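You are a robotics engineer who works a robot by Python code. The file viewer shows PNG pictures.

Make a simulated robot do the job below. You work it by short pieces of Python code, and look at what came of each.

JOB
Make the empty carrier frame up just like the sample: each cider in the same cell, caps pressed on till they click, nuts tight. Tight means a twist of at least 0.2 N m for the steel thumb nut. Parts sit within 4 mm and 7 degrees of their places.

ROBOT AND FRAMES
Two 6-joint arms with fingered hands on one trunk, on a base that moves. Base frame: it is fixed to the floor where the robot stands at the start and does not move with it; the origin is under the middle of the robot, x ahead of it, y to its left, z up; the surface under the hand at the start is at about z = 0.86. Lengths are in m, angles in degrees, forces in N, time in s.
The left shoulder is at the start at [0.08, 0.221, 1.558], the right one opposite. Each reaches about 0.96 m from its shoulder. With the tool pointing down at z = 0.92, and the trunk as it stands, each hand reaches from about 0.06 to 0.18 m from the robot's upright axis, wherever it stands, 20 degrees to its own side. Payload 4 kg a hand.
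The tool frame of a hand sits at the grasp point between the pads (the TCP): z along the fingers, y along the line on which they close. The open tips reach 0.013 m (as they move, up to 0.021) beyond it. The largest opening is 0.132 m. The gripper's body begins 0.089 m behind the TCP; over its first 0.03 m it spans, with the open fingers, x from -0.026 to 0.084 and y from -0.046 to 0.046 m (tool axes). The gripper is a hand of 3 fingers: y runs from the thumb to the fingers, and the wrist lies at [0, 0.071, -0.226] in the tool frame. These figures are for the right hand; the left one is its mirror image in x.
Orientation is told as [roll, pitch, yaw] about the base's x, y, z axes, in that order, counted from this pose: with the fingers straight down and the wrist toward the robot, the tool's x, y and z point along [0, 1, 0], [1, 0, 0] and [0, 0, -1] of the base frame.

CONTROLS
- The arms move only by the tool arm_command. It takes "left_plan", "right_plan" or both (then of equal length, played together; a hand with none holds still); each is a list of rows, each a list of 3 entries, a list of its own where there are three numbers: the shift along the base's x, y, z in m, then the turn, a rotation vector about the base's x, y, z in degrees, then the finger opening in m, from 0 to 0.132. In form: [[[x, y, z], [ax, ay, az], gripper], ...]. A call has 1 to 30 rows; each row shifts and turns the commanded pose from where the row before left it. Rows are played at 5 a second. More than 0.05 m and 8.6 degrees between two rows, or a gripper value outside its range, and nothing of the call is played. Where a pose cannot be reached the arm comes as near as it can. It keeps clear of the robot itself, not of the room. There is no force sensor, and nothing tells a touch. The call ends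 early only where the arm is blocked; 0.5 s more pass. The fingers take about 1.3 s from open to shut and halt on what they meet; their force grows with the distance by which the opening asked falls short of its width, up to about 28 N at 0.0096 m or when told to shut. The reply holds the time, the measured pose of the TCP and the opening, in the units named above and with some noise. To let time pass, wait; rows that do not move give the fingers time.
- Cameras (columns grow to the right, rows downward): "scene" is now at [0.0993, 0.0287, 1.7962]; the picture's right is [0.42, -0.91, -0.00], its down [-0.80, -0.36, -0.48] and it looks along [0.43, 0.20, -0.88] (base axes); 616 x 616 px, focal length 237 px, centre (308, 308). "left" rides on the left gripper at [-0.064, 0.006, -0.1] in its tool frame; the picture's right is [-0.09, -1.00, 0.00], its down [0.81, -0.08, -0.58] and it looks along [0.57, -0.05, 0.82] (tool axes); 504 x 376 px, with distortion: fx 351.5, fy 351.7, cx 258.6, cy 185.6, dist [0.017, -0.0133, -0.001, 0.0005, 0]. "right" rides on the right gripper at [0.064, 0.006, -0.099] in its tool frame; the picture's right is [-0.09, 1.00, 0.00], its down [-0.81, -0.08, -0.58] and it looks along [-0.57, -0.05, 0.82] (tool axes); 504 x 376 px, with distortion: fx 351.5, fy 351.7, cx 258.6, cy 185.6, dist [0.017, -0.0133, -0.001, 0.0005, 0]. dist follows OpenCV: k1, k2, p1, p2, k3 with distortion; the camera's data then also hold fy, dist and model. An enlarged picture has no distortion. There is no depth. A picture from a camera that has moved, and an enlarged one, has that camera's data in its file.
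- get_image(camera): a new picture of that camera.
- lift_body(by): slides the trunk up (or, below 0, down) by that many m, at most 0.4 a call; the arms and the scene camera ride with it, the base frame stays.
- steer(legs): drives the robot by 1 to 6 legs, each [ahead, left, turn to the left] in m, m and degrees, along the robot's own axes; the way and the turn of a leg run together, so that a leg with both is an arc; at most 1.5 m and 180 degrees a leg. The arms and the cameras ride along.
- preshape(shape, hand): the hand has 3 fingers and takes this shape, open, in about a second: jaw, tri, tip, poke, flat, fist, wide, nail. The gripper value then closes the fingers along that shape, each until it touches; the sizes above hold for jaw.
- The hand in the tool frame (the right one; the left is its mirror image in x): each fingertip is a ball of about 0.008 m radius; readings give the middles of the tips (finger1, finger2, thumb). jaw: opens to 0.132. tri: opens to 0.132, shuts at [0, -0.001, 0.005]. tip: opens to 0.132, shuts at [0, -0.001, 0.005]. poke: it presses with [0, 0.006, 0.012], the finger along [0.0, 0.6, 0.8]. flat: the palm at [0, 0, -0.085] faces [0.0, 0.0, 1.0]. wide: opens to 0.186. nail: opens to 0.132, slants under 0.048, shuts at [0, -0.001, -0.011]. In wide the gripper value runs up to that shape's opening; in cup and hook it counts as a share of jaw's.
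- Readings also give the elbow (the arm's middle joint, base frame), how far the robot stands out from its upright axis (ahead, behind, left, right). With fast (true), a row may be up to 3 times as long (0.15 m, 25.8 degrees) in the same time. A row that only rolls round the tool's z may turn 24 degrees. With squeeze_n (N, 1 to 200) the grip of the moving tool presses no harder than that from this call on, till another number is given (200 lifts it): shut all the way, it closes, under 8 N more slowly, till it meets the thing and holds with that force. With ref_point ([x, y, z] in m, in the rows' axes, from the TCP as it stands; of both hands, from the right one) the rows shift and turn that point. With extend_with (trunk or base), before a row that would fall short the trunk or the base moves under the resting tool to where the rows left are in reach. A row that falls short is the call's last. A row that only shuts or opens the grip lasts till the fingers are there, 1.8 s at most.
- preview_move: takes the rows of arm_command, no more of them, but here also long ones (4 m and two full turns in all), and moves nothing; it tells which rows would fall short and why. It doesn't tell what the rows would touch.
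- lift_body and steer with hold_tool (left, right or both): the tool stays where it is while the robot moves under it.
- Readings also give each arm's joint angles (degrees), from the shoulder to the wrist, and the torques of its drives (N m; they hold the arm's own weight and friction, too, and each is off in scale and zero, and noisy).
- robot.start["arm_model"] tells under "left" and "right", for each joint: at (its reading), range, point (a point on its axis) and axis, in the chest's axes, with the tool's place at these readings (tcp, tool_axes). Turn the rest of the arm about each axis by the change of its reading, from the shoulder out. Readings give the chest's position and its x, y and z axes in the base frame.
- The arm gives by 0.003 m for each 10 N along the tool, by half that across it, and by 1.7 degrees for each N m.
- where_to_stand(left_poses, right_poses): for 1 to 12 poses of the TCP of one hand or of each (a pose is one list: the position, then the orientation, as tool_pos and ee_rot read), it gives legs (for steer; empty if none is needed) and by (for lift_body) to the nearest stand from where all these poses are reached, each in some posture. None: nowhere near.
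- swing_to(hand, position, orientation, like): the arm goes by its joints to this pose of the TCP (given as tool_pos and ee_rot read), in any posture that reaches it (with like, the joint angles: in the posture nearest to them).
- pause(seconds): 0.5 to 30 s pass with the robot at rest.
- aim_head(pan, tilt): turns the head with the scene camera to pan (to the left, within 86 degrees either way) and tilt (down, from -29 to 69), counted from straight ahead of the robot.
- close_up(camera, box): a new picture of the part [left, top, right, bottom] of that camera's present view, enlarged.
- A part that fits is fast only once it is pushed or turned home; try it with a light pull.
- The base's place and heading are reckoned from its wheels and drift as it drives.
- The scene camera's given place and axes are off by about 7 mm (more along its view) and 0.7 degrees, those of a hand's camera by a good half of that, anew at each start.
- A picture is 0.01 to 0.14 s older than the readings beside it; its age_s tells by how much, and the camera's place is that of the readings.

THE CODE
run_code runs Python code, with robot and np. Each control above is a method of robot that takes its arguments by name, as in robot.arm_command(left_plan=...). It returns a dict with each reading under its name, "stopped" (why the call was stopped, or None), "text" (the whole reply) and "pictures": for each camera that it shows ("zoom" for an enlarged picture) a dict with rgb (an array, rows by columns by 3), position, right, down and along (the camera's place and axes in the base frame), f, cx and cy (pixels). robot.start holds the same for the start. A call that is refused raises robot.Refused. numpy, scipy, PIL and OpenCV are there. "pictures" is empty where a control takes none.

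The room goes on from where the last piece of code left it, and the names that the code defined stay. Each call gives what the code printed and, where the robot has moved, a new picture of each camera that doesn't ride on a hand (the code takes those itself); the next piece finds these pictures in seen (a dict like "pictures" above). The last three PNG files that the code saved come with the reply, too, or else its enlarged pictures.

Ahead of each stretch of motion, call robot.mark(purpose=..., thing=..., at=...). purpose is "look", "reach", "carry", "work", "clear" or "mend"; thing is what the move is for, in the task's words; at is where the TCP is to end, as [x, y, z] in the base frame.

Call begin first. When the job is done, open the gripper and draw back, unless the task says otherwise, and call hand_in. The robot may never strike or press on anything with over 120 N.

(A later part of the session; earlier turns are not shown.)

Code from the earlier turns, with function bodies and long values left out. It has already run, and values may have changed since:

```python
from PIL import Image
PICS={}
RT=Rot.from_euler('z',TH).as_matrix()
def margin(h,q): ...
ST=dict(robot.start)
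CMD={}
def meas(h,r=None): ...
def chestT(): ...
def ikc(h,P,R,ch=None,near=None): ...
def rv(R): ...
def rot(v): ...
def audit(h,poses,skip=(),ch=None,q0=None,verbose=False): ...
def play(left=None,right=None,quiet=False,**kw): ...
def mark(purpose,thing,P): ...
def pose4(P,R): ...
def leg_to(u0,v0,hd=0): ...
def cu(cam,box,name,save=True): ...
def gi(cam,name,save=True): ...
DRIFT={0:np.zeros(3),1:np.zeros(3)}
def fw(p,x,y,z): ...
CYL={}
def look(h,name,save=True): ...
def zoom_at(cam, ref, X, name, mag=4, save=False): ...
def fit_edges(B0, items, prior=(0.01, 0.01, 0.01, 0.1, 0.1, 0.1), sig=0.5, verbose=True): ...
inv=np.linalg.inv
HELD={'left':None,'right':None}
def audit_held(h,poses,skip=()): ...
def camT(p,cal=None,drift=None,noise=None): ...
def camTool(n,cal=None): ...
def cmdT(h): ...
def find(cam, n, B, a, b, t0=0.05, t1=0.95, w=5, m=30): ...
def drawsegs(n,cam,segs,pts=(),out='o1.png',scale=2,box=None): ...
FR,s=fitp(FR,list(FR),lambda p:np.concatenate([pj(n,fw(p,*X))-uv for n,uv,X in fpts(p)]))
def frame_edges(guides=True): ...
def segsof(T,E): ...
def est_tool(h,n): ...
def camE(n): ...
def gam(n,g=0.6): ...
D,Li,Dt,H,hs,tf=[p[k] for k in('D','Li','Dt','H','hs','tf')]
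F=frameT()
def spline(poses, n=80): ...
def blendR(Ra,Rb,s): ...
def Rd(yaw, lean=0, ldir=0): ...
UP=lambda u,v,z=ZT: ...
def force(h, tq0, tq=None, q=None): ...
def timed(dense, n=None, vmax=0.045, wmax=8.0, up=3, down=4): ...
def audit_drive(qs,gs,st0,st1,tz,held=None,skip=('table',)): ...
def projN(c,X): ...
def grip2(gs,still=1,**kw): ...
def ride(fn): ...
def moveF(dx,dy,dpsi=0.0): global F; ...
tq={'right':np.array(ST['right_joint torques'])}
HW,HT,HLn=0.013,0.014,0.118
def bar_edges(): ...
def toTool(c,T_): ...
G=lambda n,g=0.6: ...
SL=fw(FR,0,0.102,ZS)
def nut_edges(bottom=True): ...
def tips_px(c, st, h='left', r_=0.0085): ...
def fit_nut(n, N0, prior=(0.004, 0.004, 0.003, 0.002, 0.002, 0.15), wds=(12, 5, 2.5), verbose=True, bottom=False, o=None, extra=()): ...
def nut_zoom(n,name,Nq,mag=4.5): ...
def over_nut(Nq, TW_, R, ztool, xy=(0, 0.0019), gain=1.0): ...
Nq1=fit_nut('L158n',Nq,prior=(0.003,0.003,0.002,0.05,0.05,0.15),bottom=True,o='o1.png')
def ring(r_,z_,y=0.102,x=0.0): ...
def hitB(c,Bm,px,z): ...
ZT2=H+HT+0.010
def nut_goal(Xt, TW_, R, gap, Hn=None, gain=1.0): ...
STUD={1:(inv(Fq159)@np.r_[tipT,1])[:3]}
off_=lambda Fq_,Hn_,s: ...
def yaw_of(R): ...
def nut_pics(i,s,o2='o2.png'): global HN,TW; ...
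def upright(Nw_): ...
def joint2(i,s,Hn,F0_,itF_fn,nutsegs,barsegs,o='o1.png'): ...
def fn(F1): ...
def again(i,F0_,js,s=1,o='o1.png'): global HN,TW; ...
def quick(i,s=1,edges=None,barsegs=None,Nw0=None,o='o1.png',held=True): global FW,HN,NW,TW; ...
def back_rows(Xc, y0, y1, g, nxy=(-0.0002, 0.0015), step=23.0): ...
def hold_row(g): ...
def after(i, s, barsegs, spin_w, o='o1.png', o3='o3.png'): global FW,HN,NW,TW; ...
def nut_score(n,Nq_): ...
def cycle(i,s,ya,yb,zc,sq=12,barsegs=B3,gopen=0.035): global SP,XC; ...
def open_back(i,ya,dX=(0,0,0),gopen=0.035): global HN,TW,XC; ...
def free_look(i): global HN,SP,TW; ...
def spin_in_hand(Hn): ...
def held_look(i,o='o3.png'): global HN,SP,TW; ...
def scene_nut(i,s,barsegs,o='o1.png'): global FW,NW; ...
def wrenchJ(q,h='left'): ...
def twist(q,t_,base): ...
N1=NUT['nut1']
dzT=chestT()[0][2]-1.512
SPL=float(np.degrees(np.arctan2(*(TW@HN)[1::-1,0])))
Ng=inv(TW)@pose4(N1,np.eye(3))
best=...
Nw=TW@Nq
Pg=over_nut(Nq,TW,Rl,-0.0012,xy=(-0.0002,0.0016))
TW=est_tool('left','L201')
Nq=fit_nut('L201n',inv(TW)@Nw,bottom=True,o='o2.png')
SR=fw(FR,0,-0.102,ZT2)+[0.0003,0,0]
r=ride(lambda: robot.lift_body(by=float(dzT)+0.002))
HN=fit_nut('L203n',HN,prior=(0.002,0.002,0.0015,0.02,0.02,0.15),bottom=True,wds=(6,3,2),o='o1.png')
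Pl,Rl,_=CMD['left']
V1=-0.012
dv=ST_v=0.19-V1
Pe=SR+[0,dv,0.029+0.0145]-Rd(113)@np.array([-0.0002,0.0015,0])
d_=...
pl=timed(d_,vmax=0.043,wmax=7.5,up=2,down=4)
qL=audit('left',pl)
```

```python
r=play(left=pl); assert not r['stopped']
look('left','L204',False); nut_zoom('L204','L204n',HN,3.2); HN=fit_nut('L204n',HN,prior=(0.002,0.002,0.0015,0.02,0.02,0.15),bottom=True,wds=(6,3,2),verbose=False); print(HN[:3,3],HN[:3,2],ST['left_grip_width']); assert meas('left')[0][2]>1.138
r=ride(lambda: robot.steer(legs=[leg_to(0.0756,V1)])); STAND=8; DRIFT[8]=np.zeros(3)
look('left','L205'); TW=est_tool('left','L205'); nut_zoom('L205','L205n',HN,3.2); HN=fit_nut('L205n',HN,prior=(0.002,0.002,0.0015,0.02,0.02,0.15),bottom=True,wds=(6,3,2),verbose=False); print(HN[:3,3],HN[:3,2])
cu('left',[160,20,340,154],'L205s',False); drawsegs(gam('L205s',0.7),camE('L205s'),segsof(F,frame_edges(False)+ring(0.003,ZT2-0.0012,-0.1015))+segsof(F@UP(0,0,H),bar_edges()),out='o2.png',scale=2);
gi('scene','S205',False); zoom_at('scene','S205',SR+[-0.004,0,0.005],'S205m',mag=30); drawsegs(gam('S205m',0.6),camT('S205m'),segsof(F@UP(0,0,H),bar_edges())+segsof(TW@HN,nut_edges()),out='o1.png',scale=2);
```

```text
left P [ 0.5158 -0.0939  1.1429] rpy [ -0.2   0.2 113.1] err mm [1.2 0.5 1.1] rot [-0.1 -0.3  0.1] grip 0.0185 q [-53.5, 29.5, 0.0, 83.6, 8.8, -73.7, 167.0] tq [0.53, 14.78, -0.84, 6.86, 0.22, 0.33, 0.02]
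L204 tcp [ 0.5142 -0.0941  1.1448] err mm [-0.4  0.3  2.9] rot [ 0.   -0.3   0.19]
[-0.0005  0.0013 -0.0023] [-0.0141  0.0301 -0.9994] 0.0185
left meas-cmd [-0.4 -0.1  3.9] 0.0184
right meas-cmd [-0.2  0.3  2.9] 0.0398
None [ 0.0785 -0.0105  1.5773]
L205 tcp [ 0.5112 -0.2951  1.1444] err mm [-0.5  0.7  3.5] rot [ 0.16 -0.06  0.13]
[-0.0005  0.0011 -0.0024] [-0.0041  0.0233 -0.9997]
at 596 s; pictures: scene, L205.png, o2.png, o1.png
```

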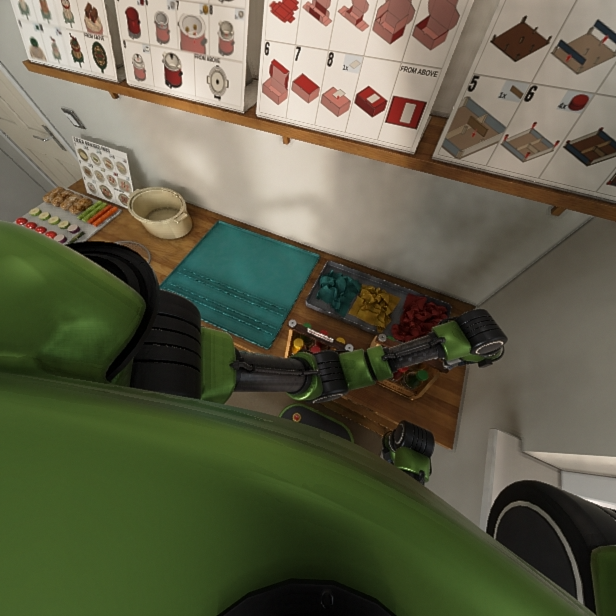

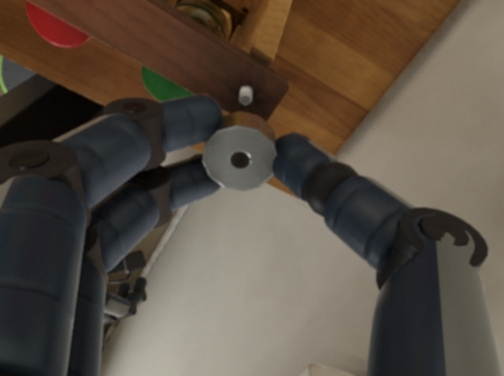

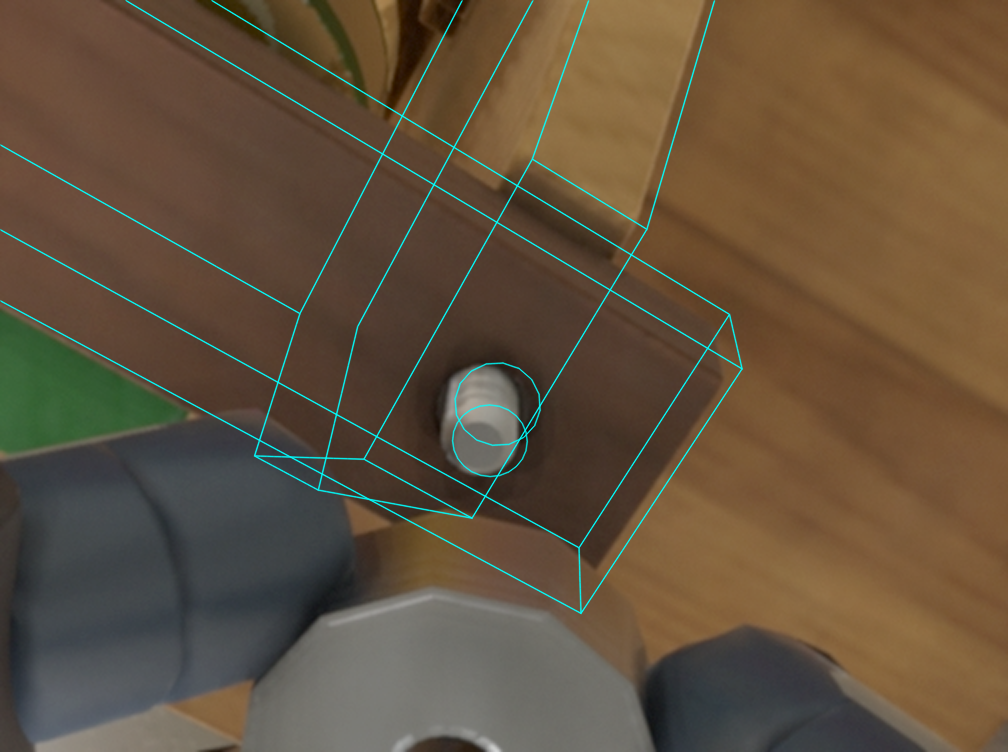

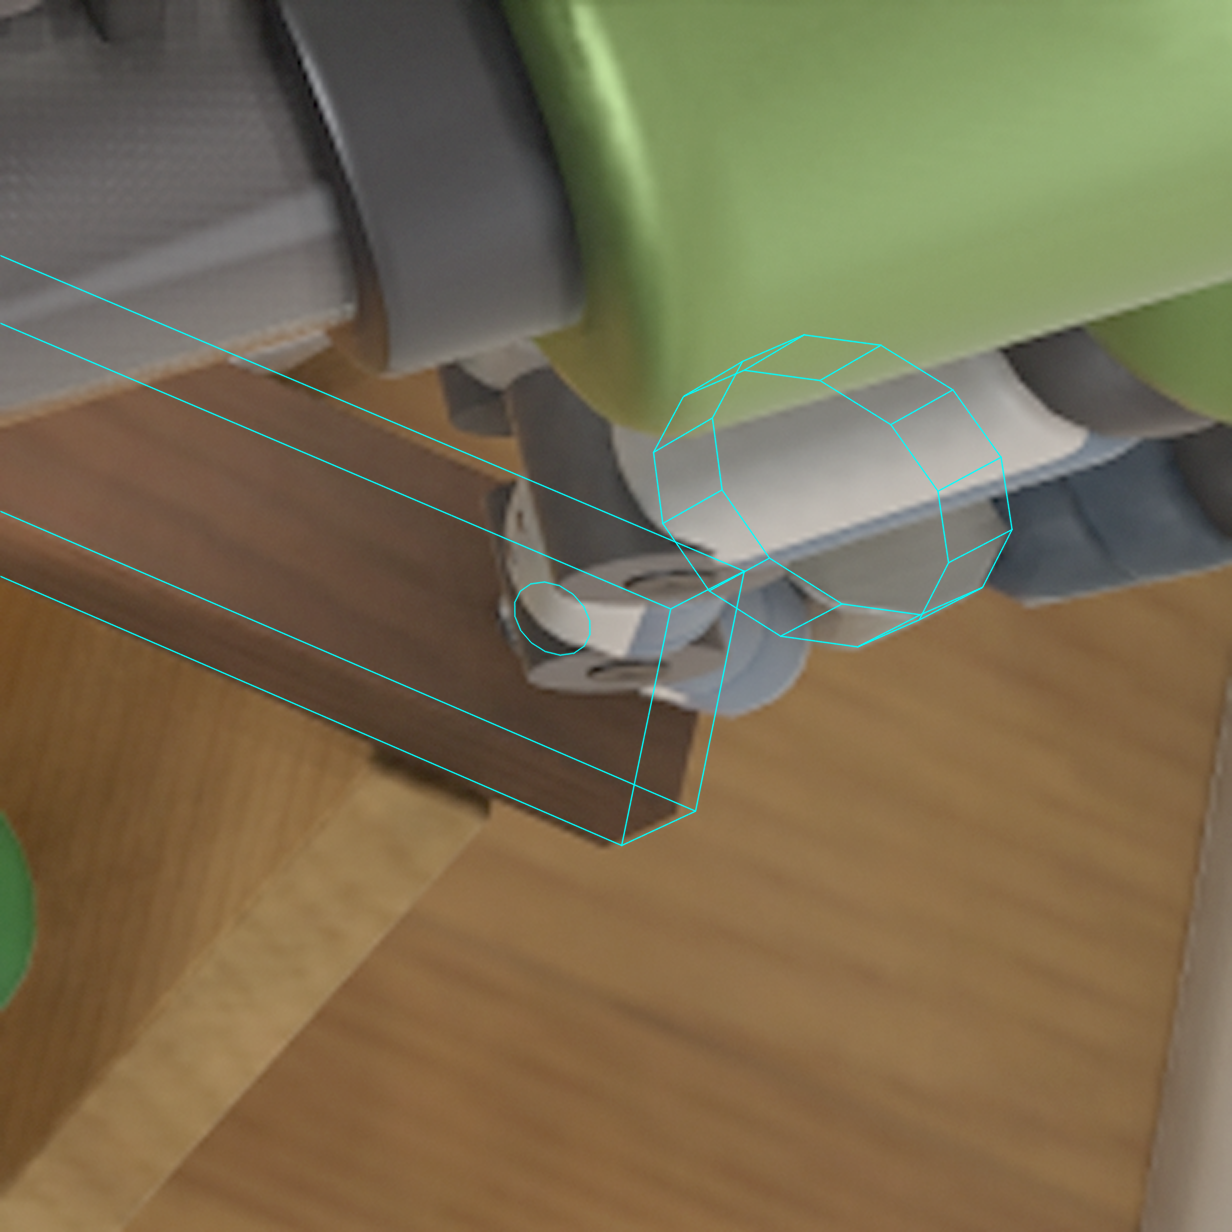

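```python
cu('left',[215,65,300,128],'L205t',False)
def r_items(i,Fq,w_,names):
    st=PICS[f'L{i}']['ST']; it=[]
    for nm in names:
        c=camTool(nm); dk=tips_px(c,st); k_=c['f']/351.5; uvn=projN(c,(HN@[0,0,-0.006,1])[:3]); rn=0.0168*c['f']/0.122
        for a,b in [((HW,-0.116,H),(HW,-0.108,H)),((HW,-0.094,H),(HW,-0.04,H)),((-HW,-0.082,H+HT),(-HW,-0.03,H+HT)),((HW*0.85,-HLn,H+HT),(-HW*0.4,-HLn,H+HT))]:
            e=find(c,nm,Fq,a,b,0.0,1.0,w_*k_/2.5+0.5,m=30)
            if len(e[3])==0: continue
            ok=((np.linalg.norm(e[3][:,None]-dk[None,:,:2],axis=2)-dk[None,:,2]*1.2).min(1)>3)&(np.linalg.norm(e[3]-uvn,axis=1)>rn)
            if ok.sum()>=5: it.append((*e[:3],e[3][ok]))
    return it
def fit_r(i,F0_,wds=(5,3,2),prior=(0.002,0.002,0.001,0.003,0.002,0.006),o='o2.png',names=None):
    names=names or [f'L{i}',f'L{i}s']; Fq_=F0_
    for w_ in wds: it=r_items(i,Fq_,w_,names); Fq_=fit_edges(F0_,it,prior=prior,verbose=w_==wds[-1])
    if o: drawsegs(gam(names[1],0.7),camTool(names[1]),segsof(Fq_@UP(0,0,H),bar_edges()[:12]),pts=np.vstack([e[3] for e in it if e[0]['f']==PICS[names[1]]['f']]),out=o,scale=2)
    return Fq_
Fq=fit_r(205,inv(TW)@F@pose4([-0.0015,0.001,0],np.eye(3)),names=['L205','L205s','L205t'])
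drawsegs(gam('L205t',0.6),camTool('L205t'),segsof(Fq,ring(0.003,ZT2-0.0012,-0.1014,0.0005)+ring(0.0021,ZT2,-0.1014,0.0005))+segsof(Fq@UP(0,0,H),bar_edges()[:12]),out='o1.png',scale=2.5);
```

```text
shift mm [ 1.4 -0.4 -1. ] turn [ 0.    0.02 -0.87] sd [0.5 0.6 0.4] [0.16 0.11 0.08] res px [0.05, 0.42, 0.48, 0.67, 0.0, 0.26, 0.01, 0.25, 0.02, 0.24]
at 596 s; pictures: o2.png, o1.png
```

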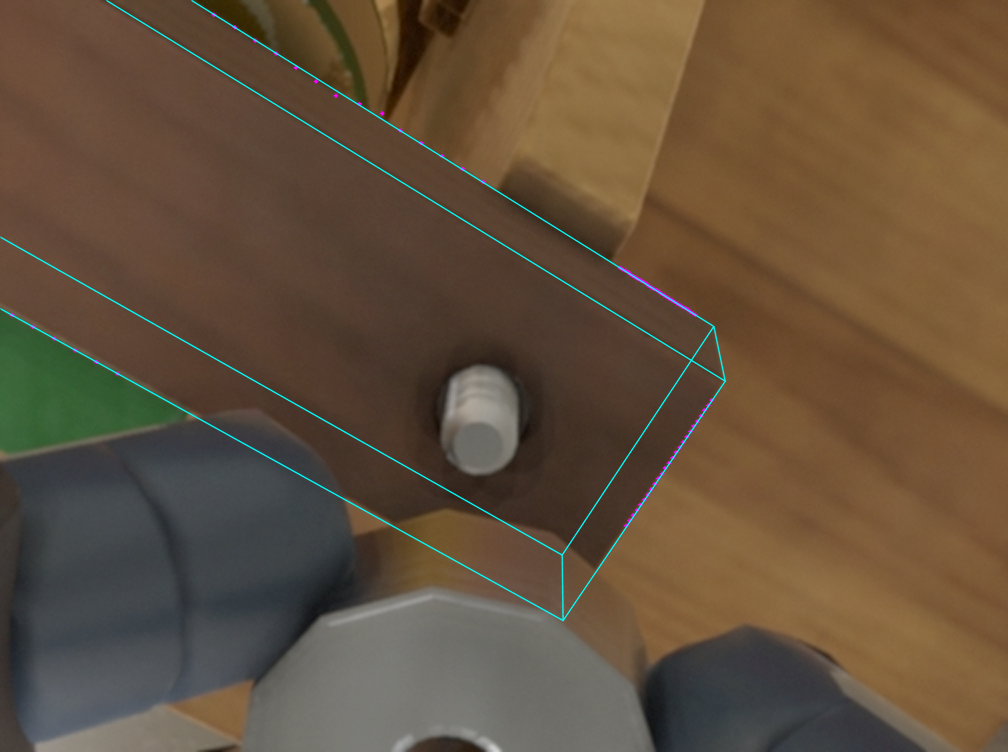

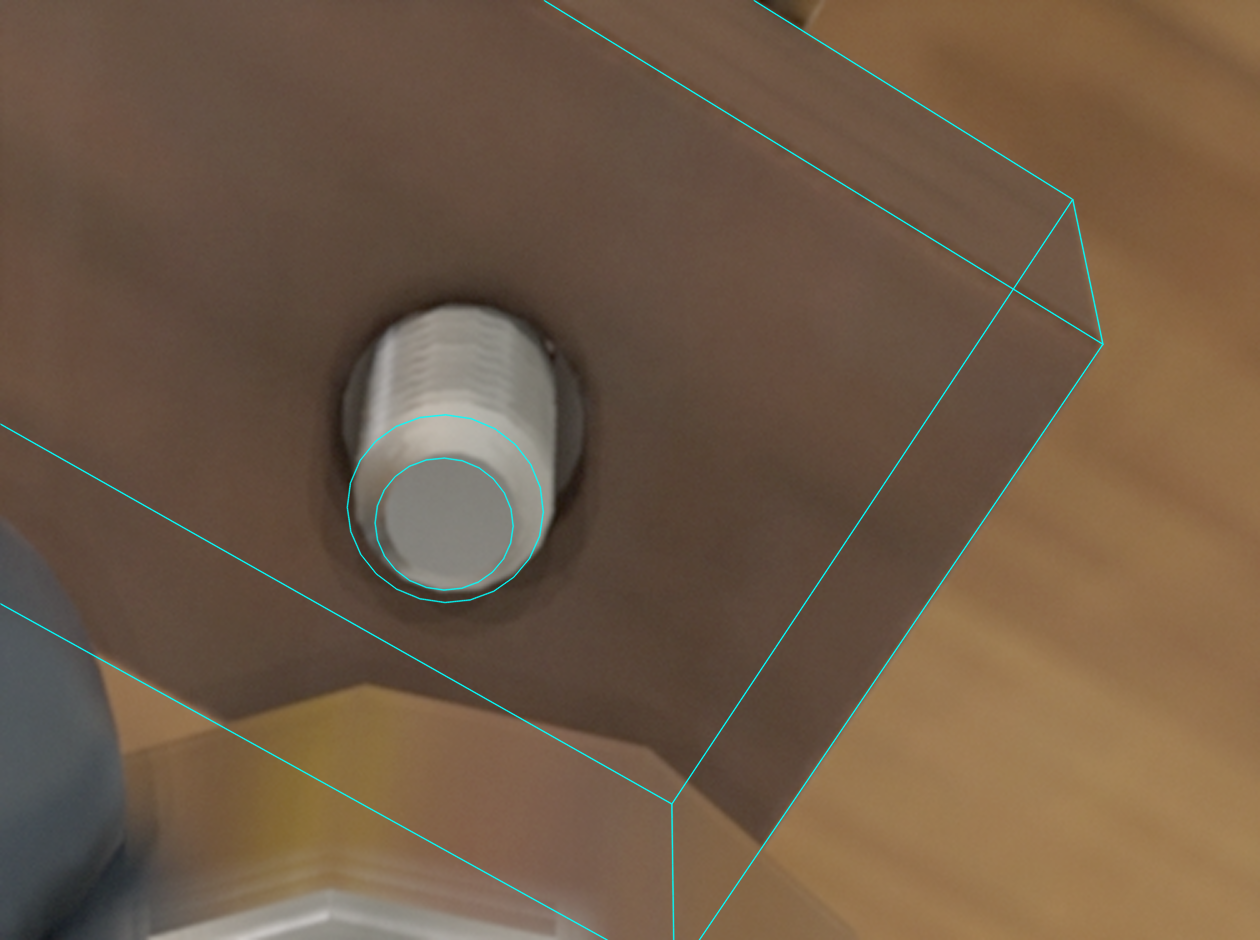

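```python
STUD[-1]=hitB(camTool('L205t'),Fq,(np.array((449,519))+0.5)/2.5-0.5,ZT2); print(STUD)
Fw=TW@Fq; print((inv(F)@Fw)); 
F=F; Fnew=F@pose4([0,0,0],np.eye(3)); d=(inv(F)@Fw@[0,-0.102,H,1])[:2]-[0,-0.102]; dps=(inv(F)@Fw)[1,0]; print(d,dps)
moveF(d[0]-0.102*dps,d[1],dps); SL=fw(FR,*STUD[1]); SR=fw(FR,*STUD[-1]); CYL['nutL']=(SL[0],SL[1],0.013,1.088,1.1055); print(SL,SR,(inv(F)@Fw@[0,-0.102,H,1])[:3])
zt=np.array([-0.011,0.029,-1.0]); zt/=np.linalg.norm(zt); HN[:3,:3]=rot(np.degrees(np.cross(HN[:3,2],zt)))@HN[:3,:3]
Pl,Rl,_=CMD['left']; Rg=Rd(113); Rg=rot(np.degrees(np.cross(Rg@zt,[0,0,1])))@Rg; tipT=(Fq@np.r_[STUD[-1],1])[:3]; Pg=nut_goal(tipT,TW,Rg,0.0025); print(Pg-Pl,margin('left',ikc('left',Pg,Rg)))
mark('work','thumb nut',Pg-[0,0,0.0125]); F205=Fq.copy(); C205=cmdT('left')
r=play(left=[(np.r_[(Pl[:2]+2*Pg[:2])/3,Pl[2]-0.006],blendR(Rl,Rg,0.6),0.0),(np.r_[Pg[:2],Pl[2]-0.017],Rg,0.0),(Pg+[0,0,0.003],Rg,0.0),(Pg,Rg,0.0)],quiet=True)
BR=[((-HW,-0.116,H),(-HW,-0.109,H)),((-HW,-0.088,H),(-HW,-0.055,H)),((-HW,-HLn,H+0.002),(-HW,-HLn,H+HT-0.002)),((-HW*0.85,-HLn,H+HT),(-HW*0.3,-HLn,H+HT))]
def both_r(i,F0_,barsegs=BR,scene=True):
    global HN,TW,Fq
    n=f'L{i}'; look('left',n,False); TW=est_tool('left',n); nut_zoom(n,n+'n',HN,3.2); cu('left',[130,20,370,199],n+'s',False)
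    HN=fit_nut(n+'n',HN,prior=(0.002,0.002,0.001,0.006,0.006,0.1),bottom=True,wds=(5,3,2),o='o3.png',verbose=False); print('nut in tool',np.round(HN[:3,3]*1000,2),np.round(HN[:3,2],3),'grip',ST['left_grip_width'])
    Fq=fit_r(i,F0_,wds=(7,4,2)); print('hand',off_(Fq,HN,-1))
    if scene:
        gi('scene',f'S{i}',False); zoom_at('scene',f'S{i}',SR+[-0.004,0,0.005],f'S{i}m',mag=30); cs=toTool(camT(f'S{i}m'),TW)
        mids=np.array([projN(cs,(HN@np.r_[(np.array(a)+b)/2,1])[:3]) for a,b in nut_edges()[:12]]); js=list(np.argsort(-(mids[:,1]+0.35*mids[:,0]))[:3]); 
        Fq=joint2(i,-1,HN,Fq,lambda F1:r_items(i,F1,2,[n,n+'s']),js,barsegs)
both_r(206,inv(cmdT('left'))@C205@F205)
```

```text
{1: array([-0.0006,  0.1027,  0.2348]), -1: array([ 0.0007, -0.1015,  0.2348])}
[[ 0.9999  0.0152  0.0003 -0.0001]
 [-0.0152  0.9999 -0.0001  0.0006]
 [-0.0003  0.0001  1.     -0.001 ]
 [ 0.      0.      0.      1.    ]]
[-0.0016  0.0006] -0.015216510409658211
[ 0.522  -0.0899  1.0983] [ 0.513  -0.2938  1.0983] [ 0.     -0.102   0.2098]
[ 0.0018  0.0005 -0.0313] 6.129894362945549
L206 tcp [ 0.5127 -0.2949  1.1139] err mm [-0.8  0.4  4.2] rot [ 0.17  0.12 -0.08]
nut in tool [-0.56  1.09 -2.58] [-0.003  0.025 -1.   ] grip 0.0184
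shift mm [-0.6  0.  -0.5] turn [ 0.04 -0.01  0.12] sd [0.5 2.  0.7] [0.18 0.11 0.09] res px [0.05, 0.22, 0.88, 0.05, 0.12]
hand [0.58 0.3  3.26]
H [-0. -0. -0.] [ 0.   -0.    0.14] F [1.  0.9 2.9] [-0.19  0.01 -0.  ] S [ 0.1 -0.2 -0.3] [ 0.01 -0.06 -0.02]
res [0.17, 0.21, 0.05, 0.04, 0.23, 0.24, 0.07, 0.14, 0.22, 0.21, 0.19, 0.17]
sd rel mm [0.09 0.13 0.16]
both [-0.42 -1.41 -0.01]
at 598 s; pictures: scene, o3.png, o2.png, o1.png
```

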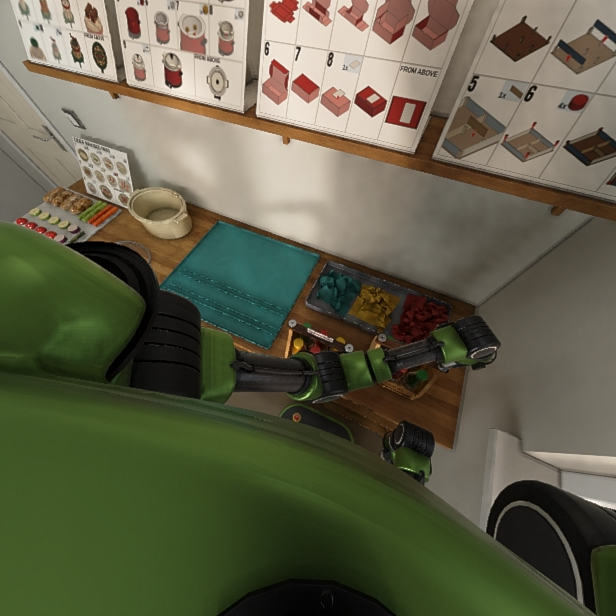

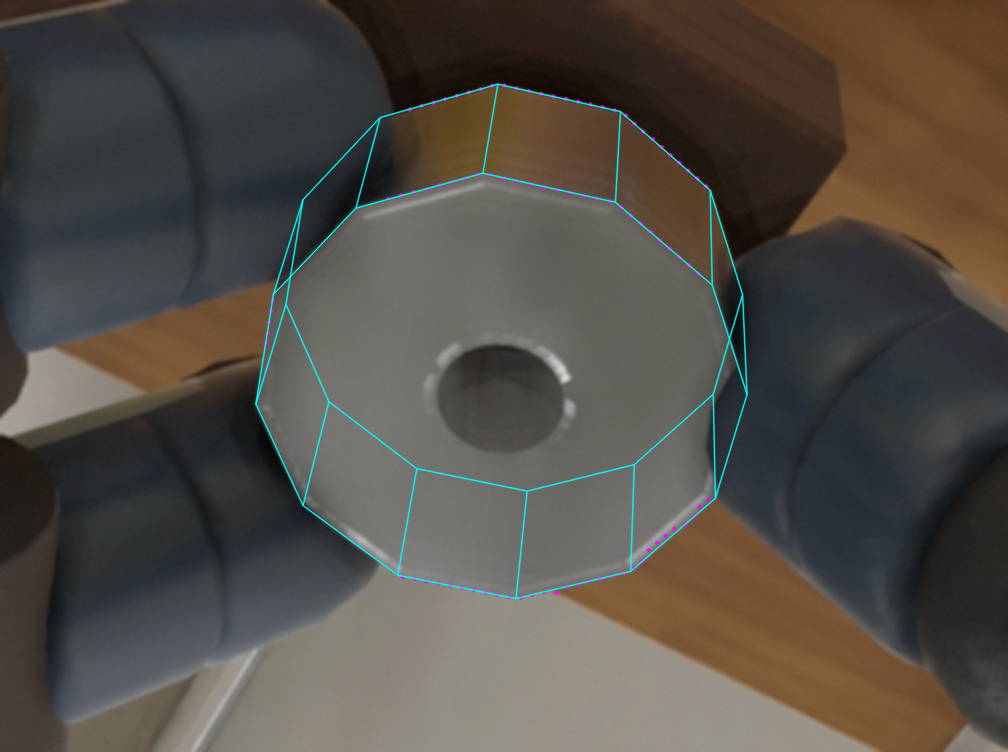

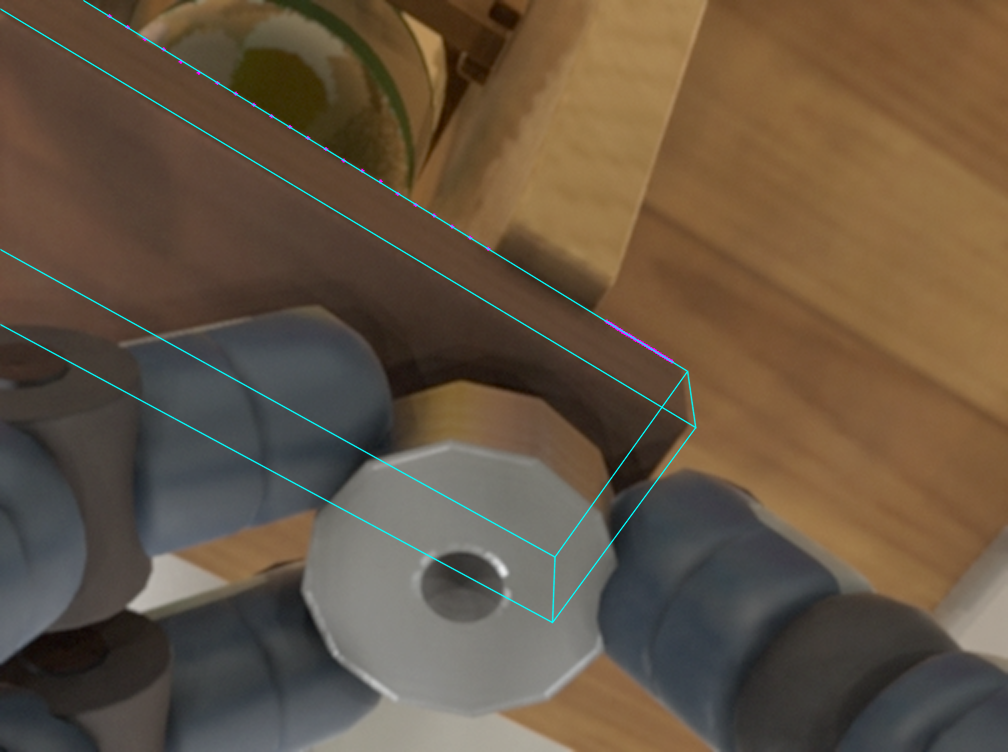

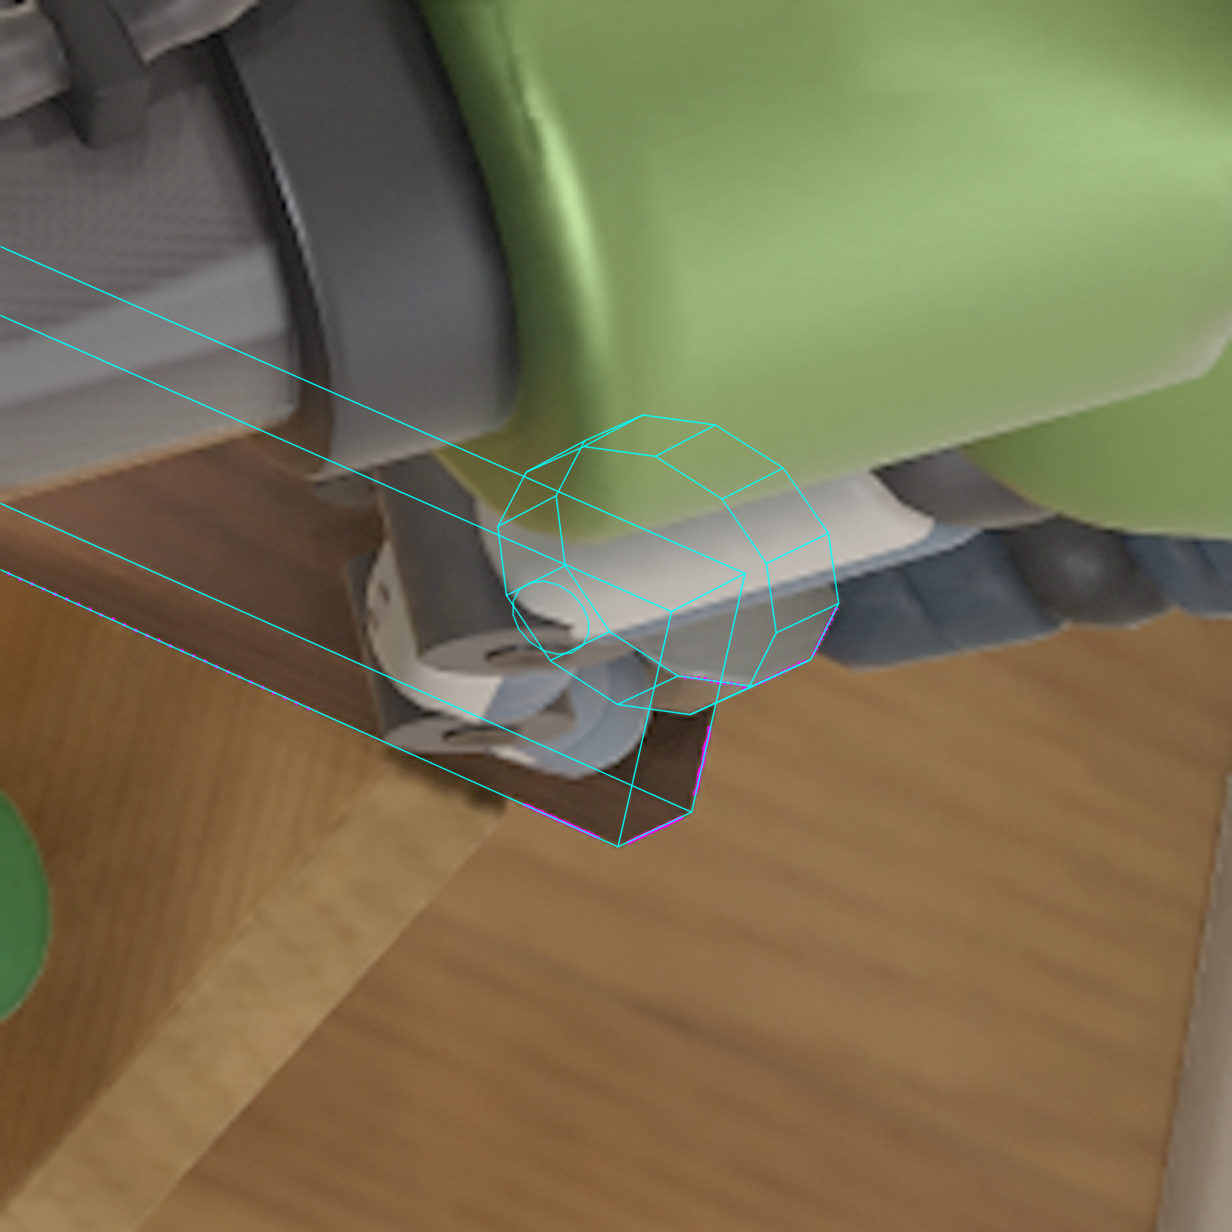

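```python
def r_items2(i,F1,w_=5):
    n=f'L{i}n'; c=camTool(n)
    return r_items(i,F1,2,[f'L{i}',f'L{i}s'])+[find(c,n,F1,(HW,-HLn,H+0.002),(HW,-HLn,H+HT-0.002),0,1,w_,m=14),find(c,n,F1,(HW*0.92,-HLn,H+HT),(HW*0.6,-HLn,H+HT),0,1,w_,m=14),find(c,n,F1,(HW,-0.1165,H),(HW,-0.1115,H),0,1,w_,m=14)]
Fg=inv(cmdT('left'))@C205@F205; Fh=Fg@pose4([-0.0006,0.0005,-0.0005],np.eye(3))
for w_ in(8,4,3): it=r_items2(206,Fh,w_); Fh=fit_edges(Fg,it,prior=(0.002,0.002,0.001,0.003,0.002,0.006),verbose=w_==3)
print('hand',off_(Fh,HN,-1)); drawsegs(gam('L206n',0.6),camTool('L206n'),segsof(Fh@UP(0,0,H),bar_edges()[:12]),pts=np.vstack([e[3] for e in it[-3:]]),out='o2.png',scale=2)
cs=toTool(camT('S206m'),TW); mids=np.array([projN(cs,(HN@np.r_[(np.array(a)+b)/2,1])[:3]) for a,b in nut_edges()[:12]]); js=list(np.argsort(-(mids[:,1]+0.35*mids[:,0]))[:3])
Fq=joint2(206,-1,HN,Fh,lambda F1:r_items2(206,F1,6),js,BR); print(force('left',np.array(PICS['L204']['ST']['left_joint torques'])))
```

```text
shift mm [-0.2  0.9 -0. ] turn [ 0.06 -0.05  0.05] sd [0.5 0.6 0.6] [0.17 0.12 0.08] res px [0.03, 0.23, 0.98, 0.09, 0.21, 0.24, 0.21, 0.05]
hand [ 0.48 -0.47  2.77]
H [-0. -0.  0.] [-0.   -0.    0.08] F [0.8 0.1 2.5] [-0.19 -0.    0.04] S [ 0.1 -0.  -0.3] [ 0.04 -0.06  0.01]
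res [0.16, 0.21, 0.09, 0.04, 0.23, 0.23, 0.07, 0.14, 0.02, 0.05, 0.0, 0.2, 0.01, 0.19, 0.18]
sd rel mm [0.09 0.11 0.16]
both [-0.4  -1.38 -0.02]
[-0.4 -0.6 -0.4]
at 598 s; pictures: o2.png, o1.png
```

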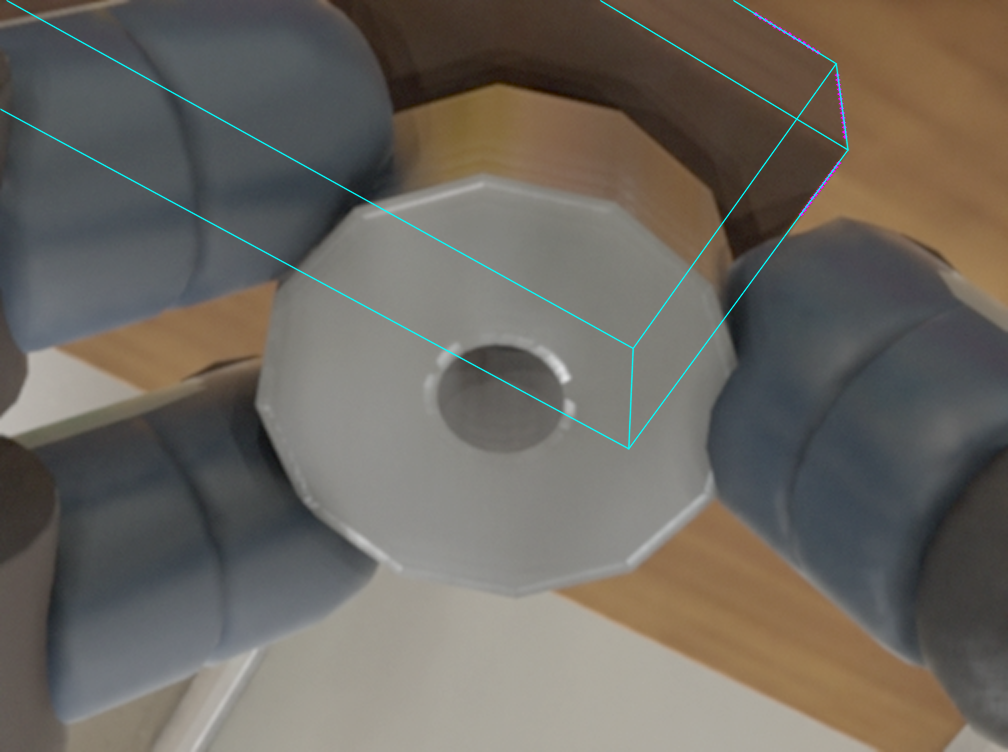

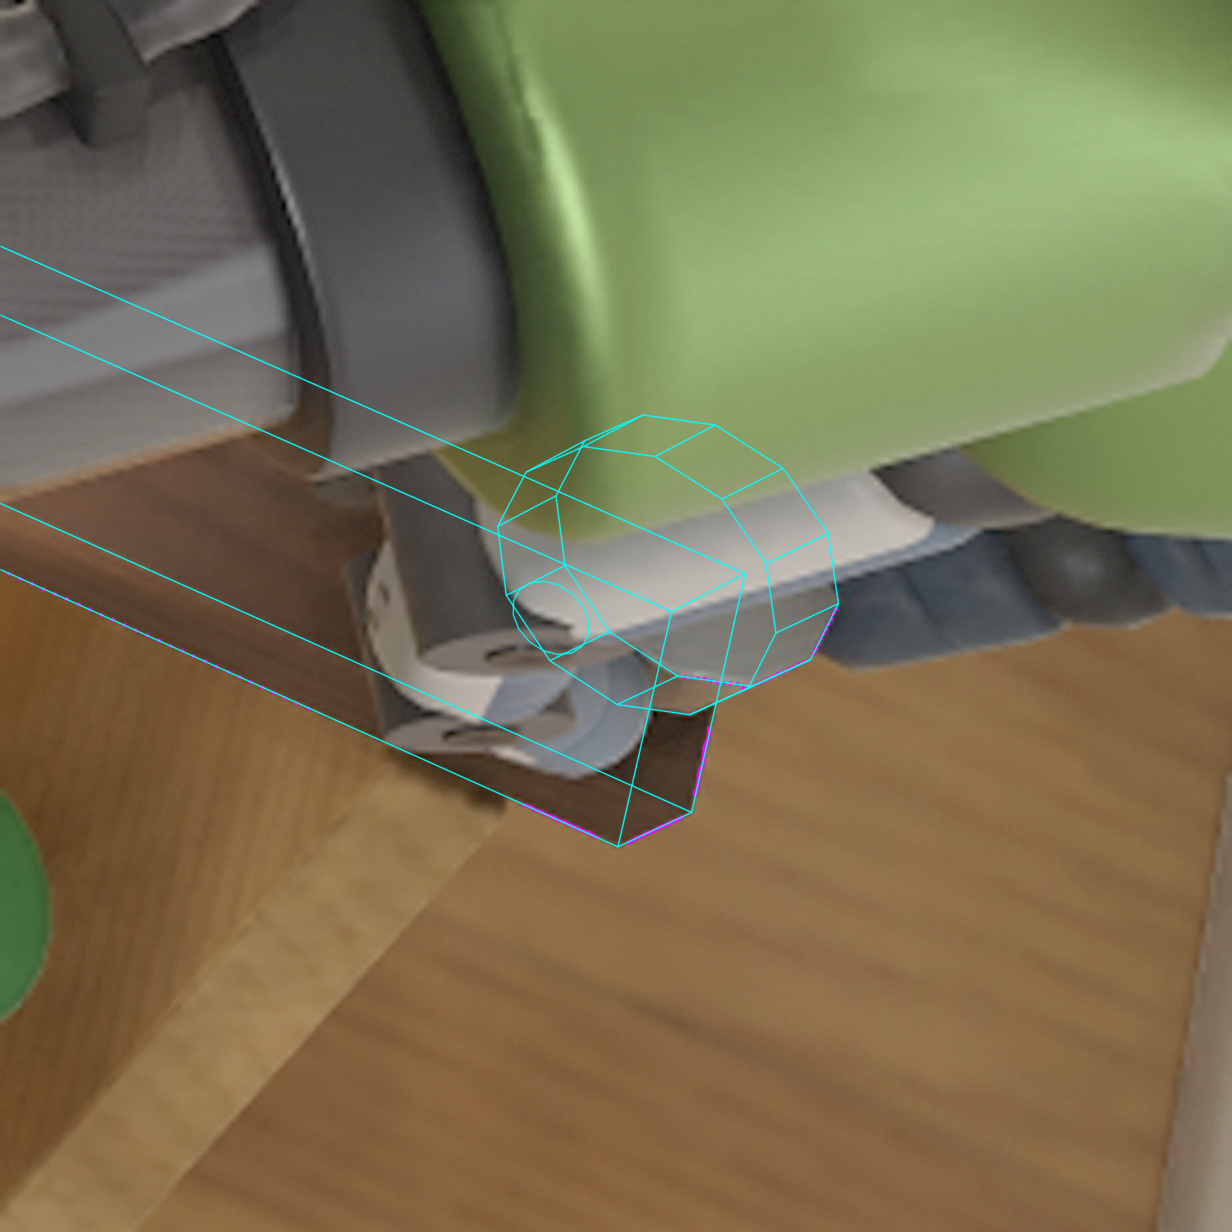

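```python
Pl,Rl,_=CMD['left']; tq['left']=np.array(ST['left_joint torques']); dP=np.array([0.0004,0.00135,0.0]); C206=cmdT('left'); F206=Fq.copy()
r=play(left=[(Pl+dP*0.6,Rl,0.0),(Pl+dP,Rl,0.0),(Pl+dP+[0,0,-0.0008],Rl,0.0),(Pl+dP+[0,0,-0.0025],Rl,0.0)],quiet=True)
def both_r2(i,Fg):
    global HN,TW,Fq
    n=f'L{i}'; look('left',n,False); TW=est_tool('left',n); nut_zoom(n,n+'n',HN,3.2); cu('left',[130,20,370,199],n+'s',False)
    HN=fit_nut(n+'n',HN,prior=(0.002,0.002,0.001,0.006,0.006,0.1),bottom=True,wds=(5,3,2),verbose=False); print('nut in tool',np.round(HN[:3,3]*1000,2),np.round(HN[:3,2],3),'grip',ST['left_grip_width']); Fh=Fg
    for w_ in(14,6,3): it=r_items2(i,Fh,w_); Fh=fit_edges(Fg,it,prior=(0.002,0.002,0.001,0.003,0.002,0.006),verbose=w_==3)
    gi('scene',f'S{i}',False); zoom_at('scene',f'S{i}',SR+[-0.004,0,0.005],f'S{i}m',mag=30); cs=toTool(camT(f'S{i}m'),TW); mids=np.array([projN(cs,(HN@np.r_[(np.array(a)+b)/2,1])[:3]) for a,b in nut_edges()[:12]]); js=list(np.argsort(-(mids[:,1]+0.35*mids[:,0]))[:3])
    Fq=joint2(i,-1,HN,Fh,lambda F1:r_items2(i,F1,8),js,BR); drawsegs(gam(n+'n',0.6),camTool(n+'n'),segsof(Fq@UP(0,0,H),bar_edges()[:12])+segsof(HN,nut_edges()),out='o2.png',scale=2); print('force',force('left',tq['left']))
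both_r2(207,inv(cmdT('left'))@C206@F206)
```

```text
L207 tcp [ 0.5125 -0.2942  1.1108] err mm [-1.4 -0.2  3.6] rot [ 0.13  0.18 -0.12]
nut in tool [-0.55  1.1  -2.56] [-0.001  0.025 -1.   ] grip 0.0184
shift mm [-0.5 -0.2 -1.2] turn [0.01 0.01 0.03] sd [0.5 0.6 0.7] [0.16 0.11 0.07] res px [0.04, 0.19, 1.0, 0.07, 0.18, 0.11, 1.48, 0.12]
H [-0. -0. -0.] [ 0.   -0.   -0.04] F [ 0.3 -0.   1.6] [-0.17  0.07  0.05] S [ 0.4  0.6 -0.6] [ 0.04 -0.06 -0.07]
res [0.22, 0.31, 0.02, 0.27, 0.23, 0.19, 0.08, 0.15, 0.44, 2.05, 0.21, 0.11, 0.02, 0.19, 0.18]
sd rel mm [0.09 0.1  0.16]
both [-0.24 -0.36 -3.27]
force [-0.1  0.7  0.3]
at 599 s; pictures: scene, o1.png, o2.png
```

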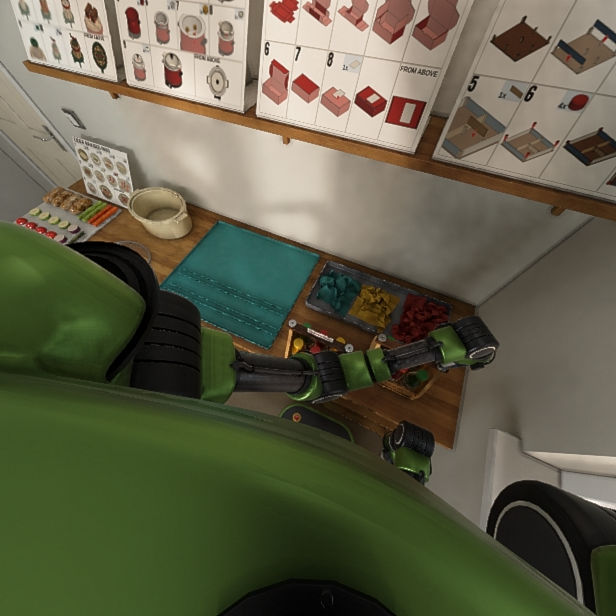

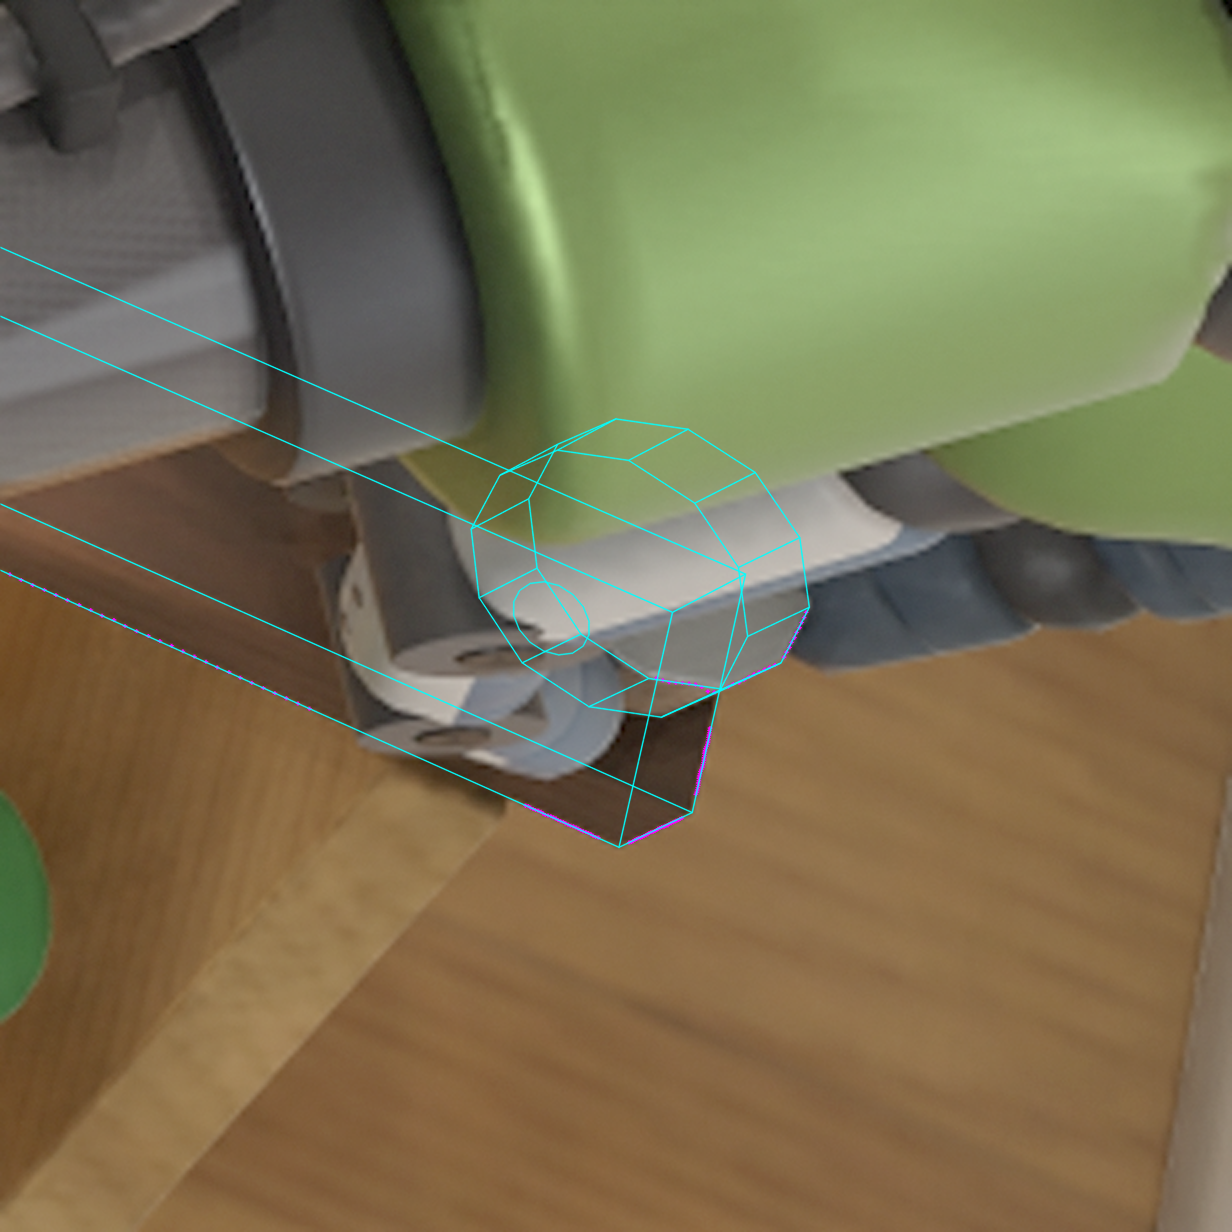

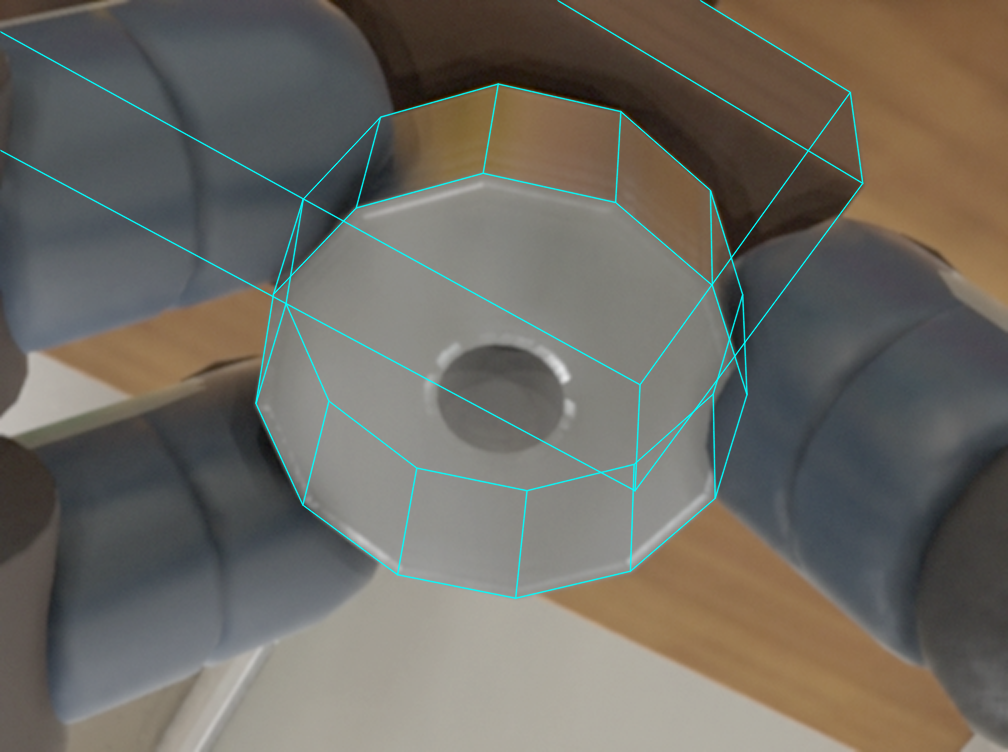

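```python
def torows(h,poses):
    P,R,g=CMD[h]; rows=[]; acc=np.round(RT@np.array(P),4)
    for P2,R2,g2 in poses:
        nxt=np.round(RT@np.array(P2),4); rows.append([[float(x) for x in np.round(nxt-acc,4)],[float(x) for x in RT@rv(R2@R.T)],float(g2)]); acc,R=nxt,R2
    return rows
Pl,Rl,_=CMD['left']; dP=np.array([0.0,0.0001,-0.0045])
r=play(left=[(Pl+dP*0.55,Rl,0.0),(Pl+dP,Rl,0.0)],quiet=True); C207=None
both_r2(208,Fq@pose4([0,0,0.0034],np.eye(3)))
```

```text
L208 tcp [ 0.5124 -0.294   1.1077] err mm [-1.5 -0.2  5. ] rot [ 0.07  0.11 -0.1 ]
nut in tool [-0.65  1.16 -2.81] [-0.008  0.028 -1.   ] grip 0.0186
shift mm [-2.1 -1.1 -4.1] turn [-0.06  0.08  0.1 ] sd [0.6 0.6 0.6] [0.17 0.15 0.08] res px [0.27, 0.11, 0.42, 0.08, 0.23, 0.51, 2.72, 0.33]
H [-0.   0.2 -0.2] [ 0.01 -0.    3.44] F [-0.8  0.5  0.6] [ 0.11  0.3  -0.12] S [6.6 0.1 1.2] [-0.03  0.08 -4.51]
res [0.24, 0.26, 0.24, 0.27, 0.22, 0.47, 0.09, 0.15, 0.31, 7.15, 0.19, 0.9, 1.54, 1.77, 0.81]
sd rel mm [0.21 0.13 0.21]
both [ 1.21  0.72 -3.09]
force [1.  0.8 1.7]
at 600 s; pictures: scene, o1.png, o2.png
```

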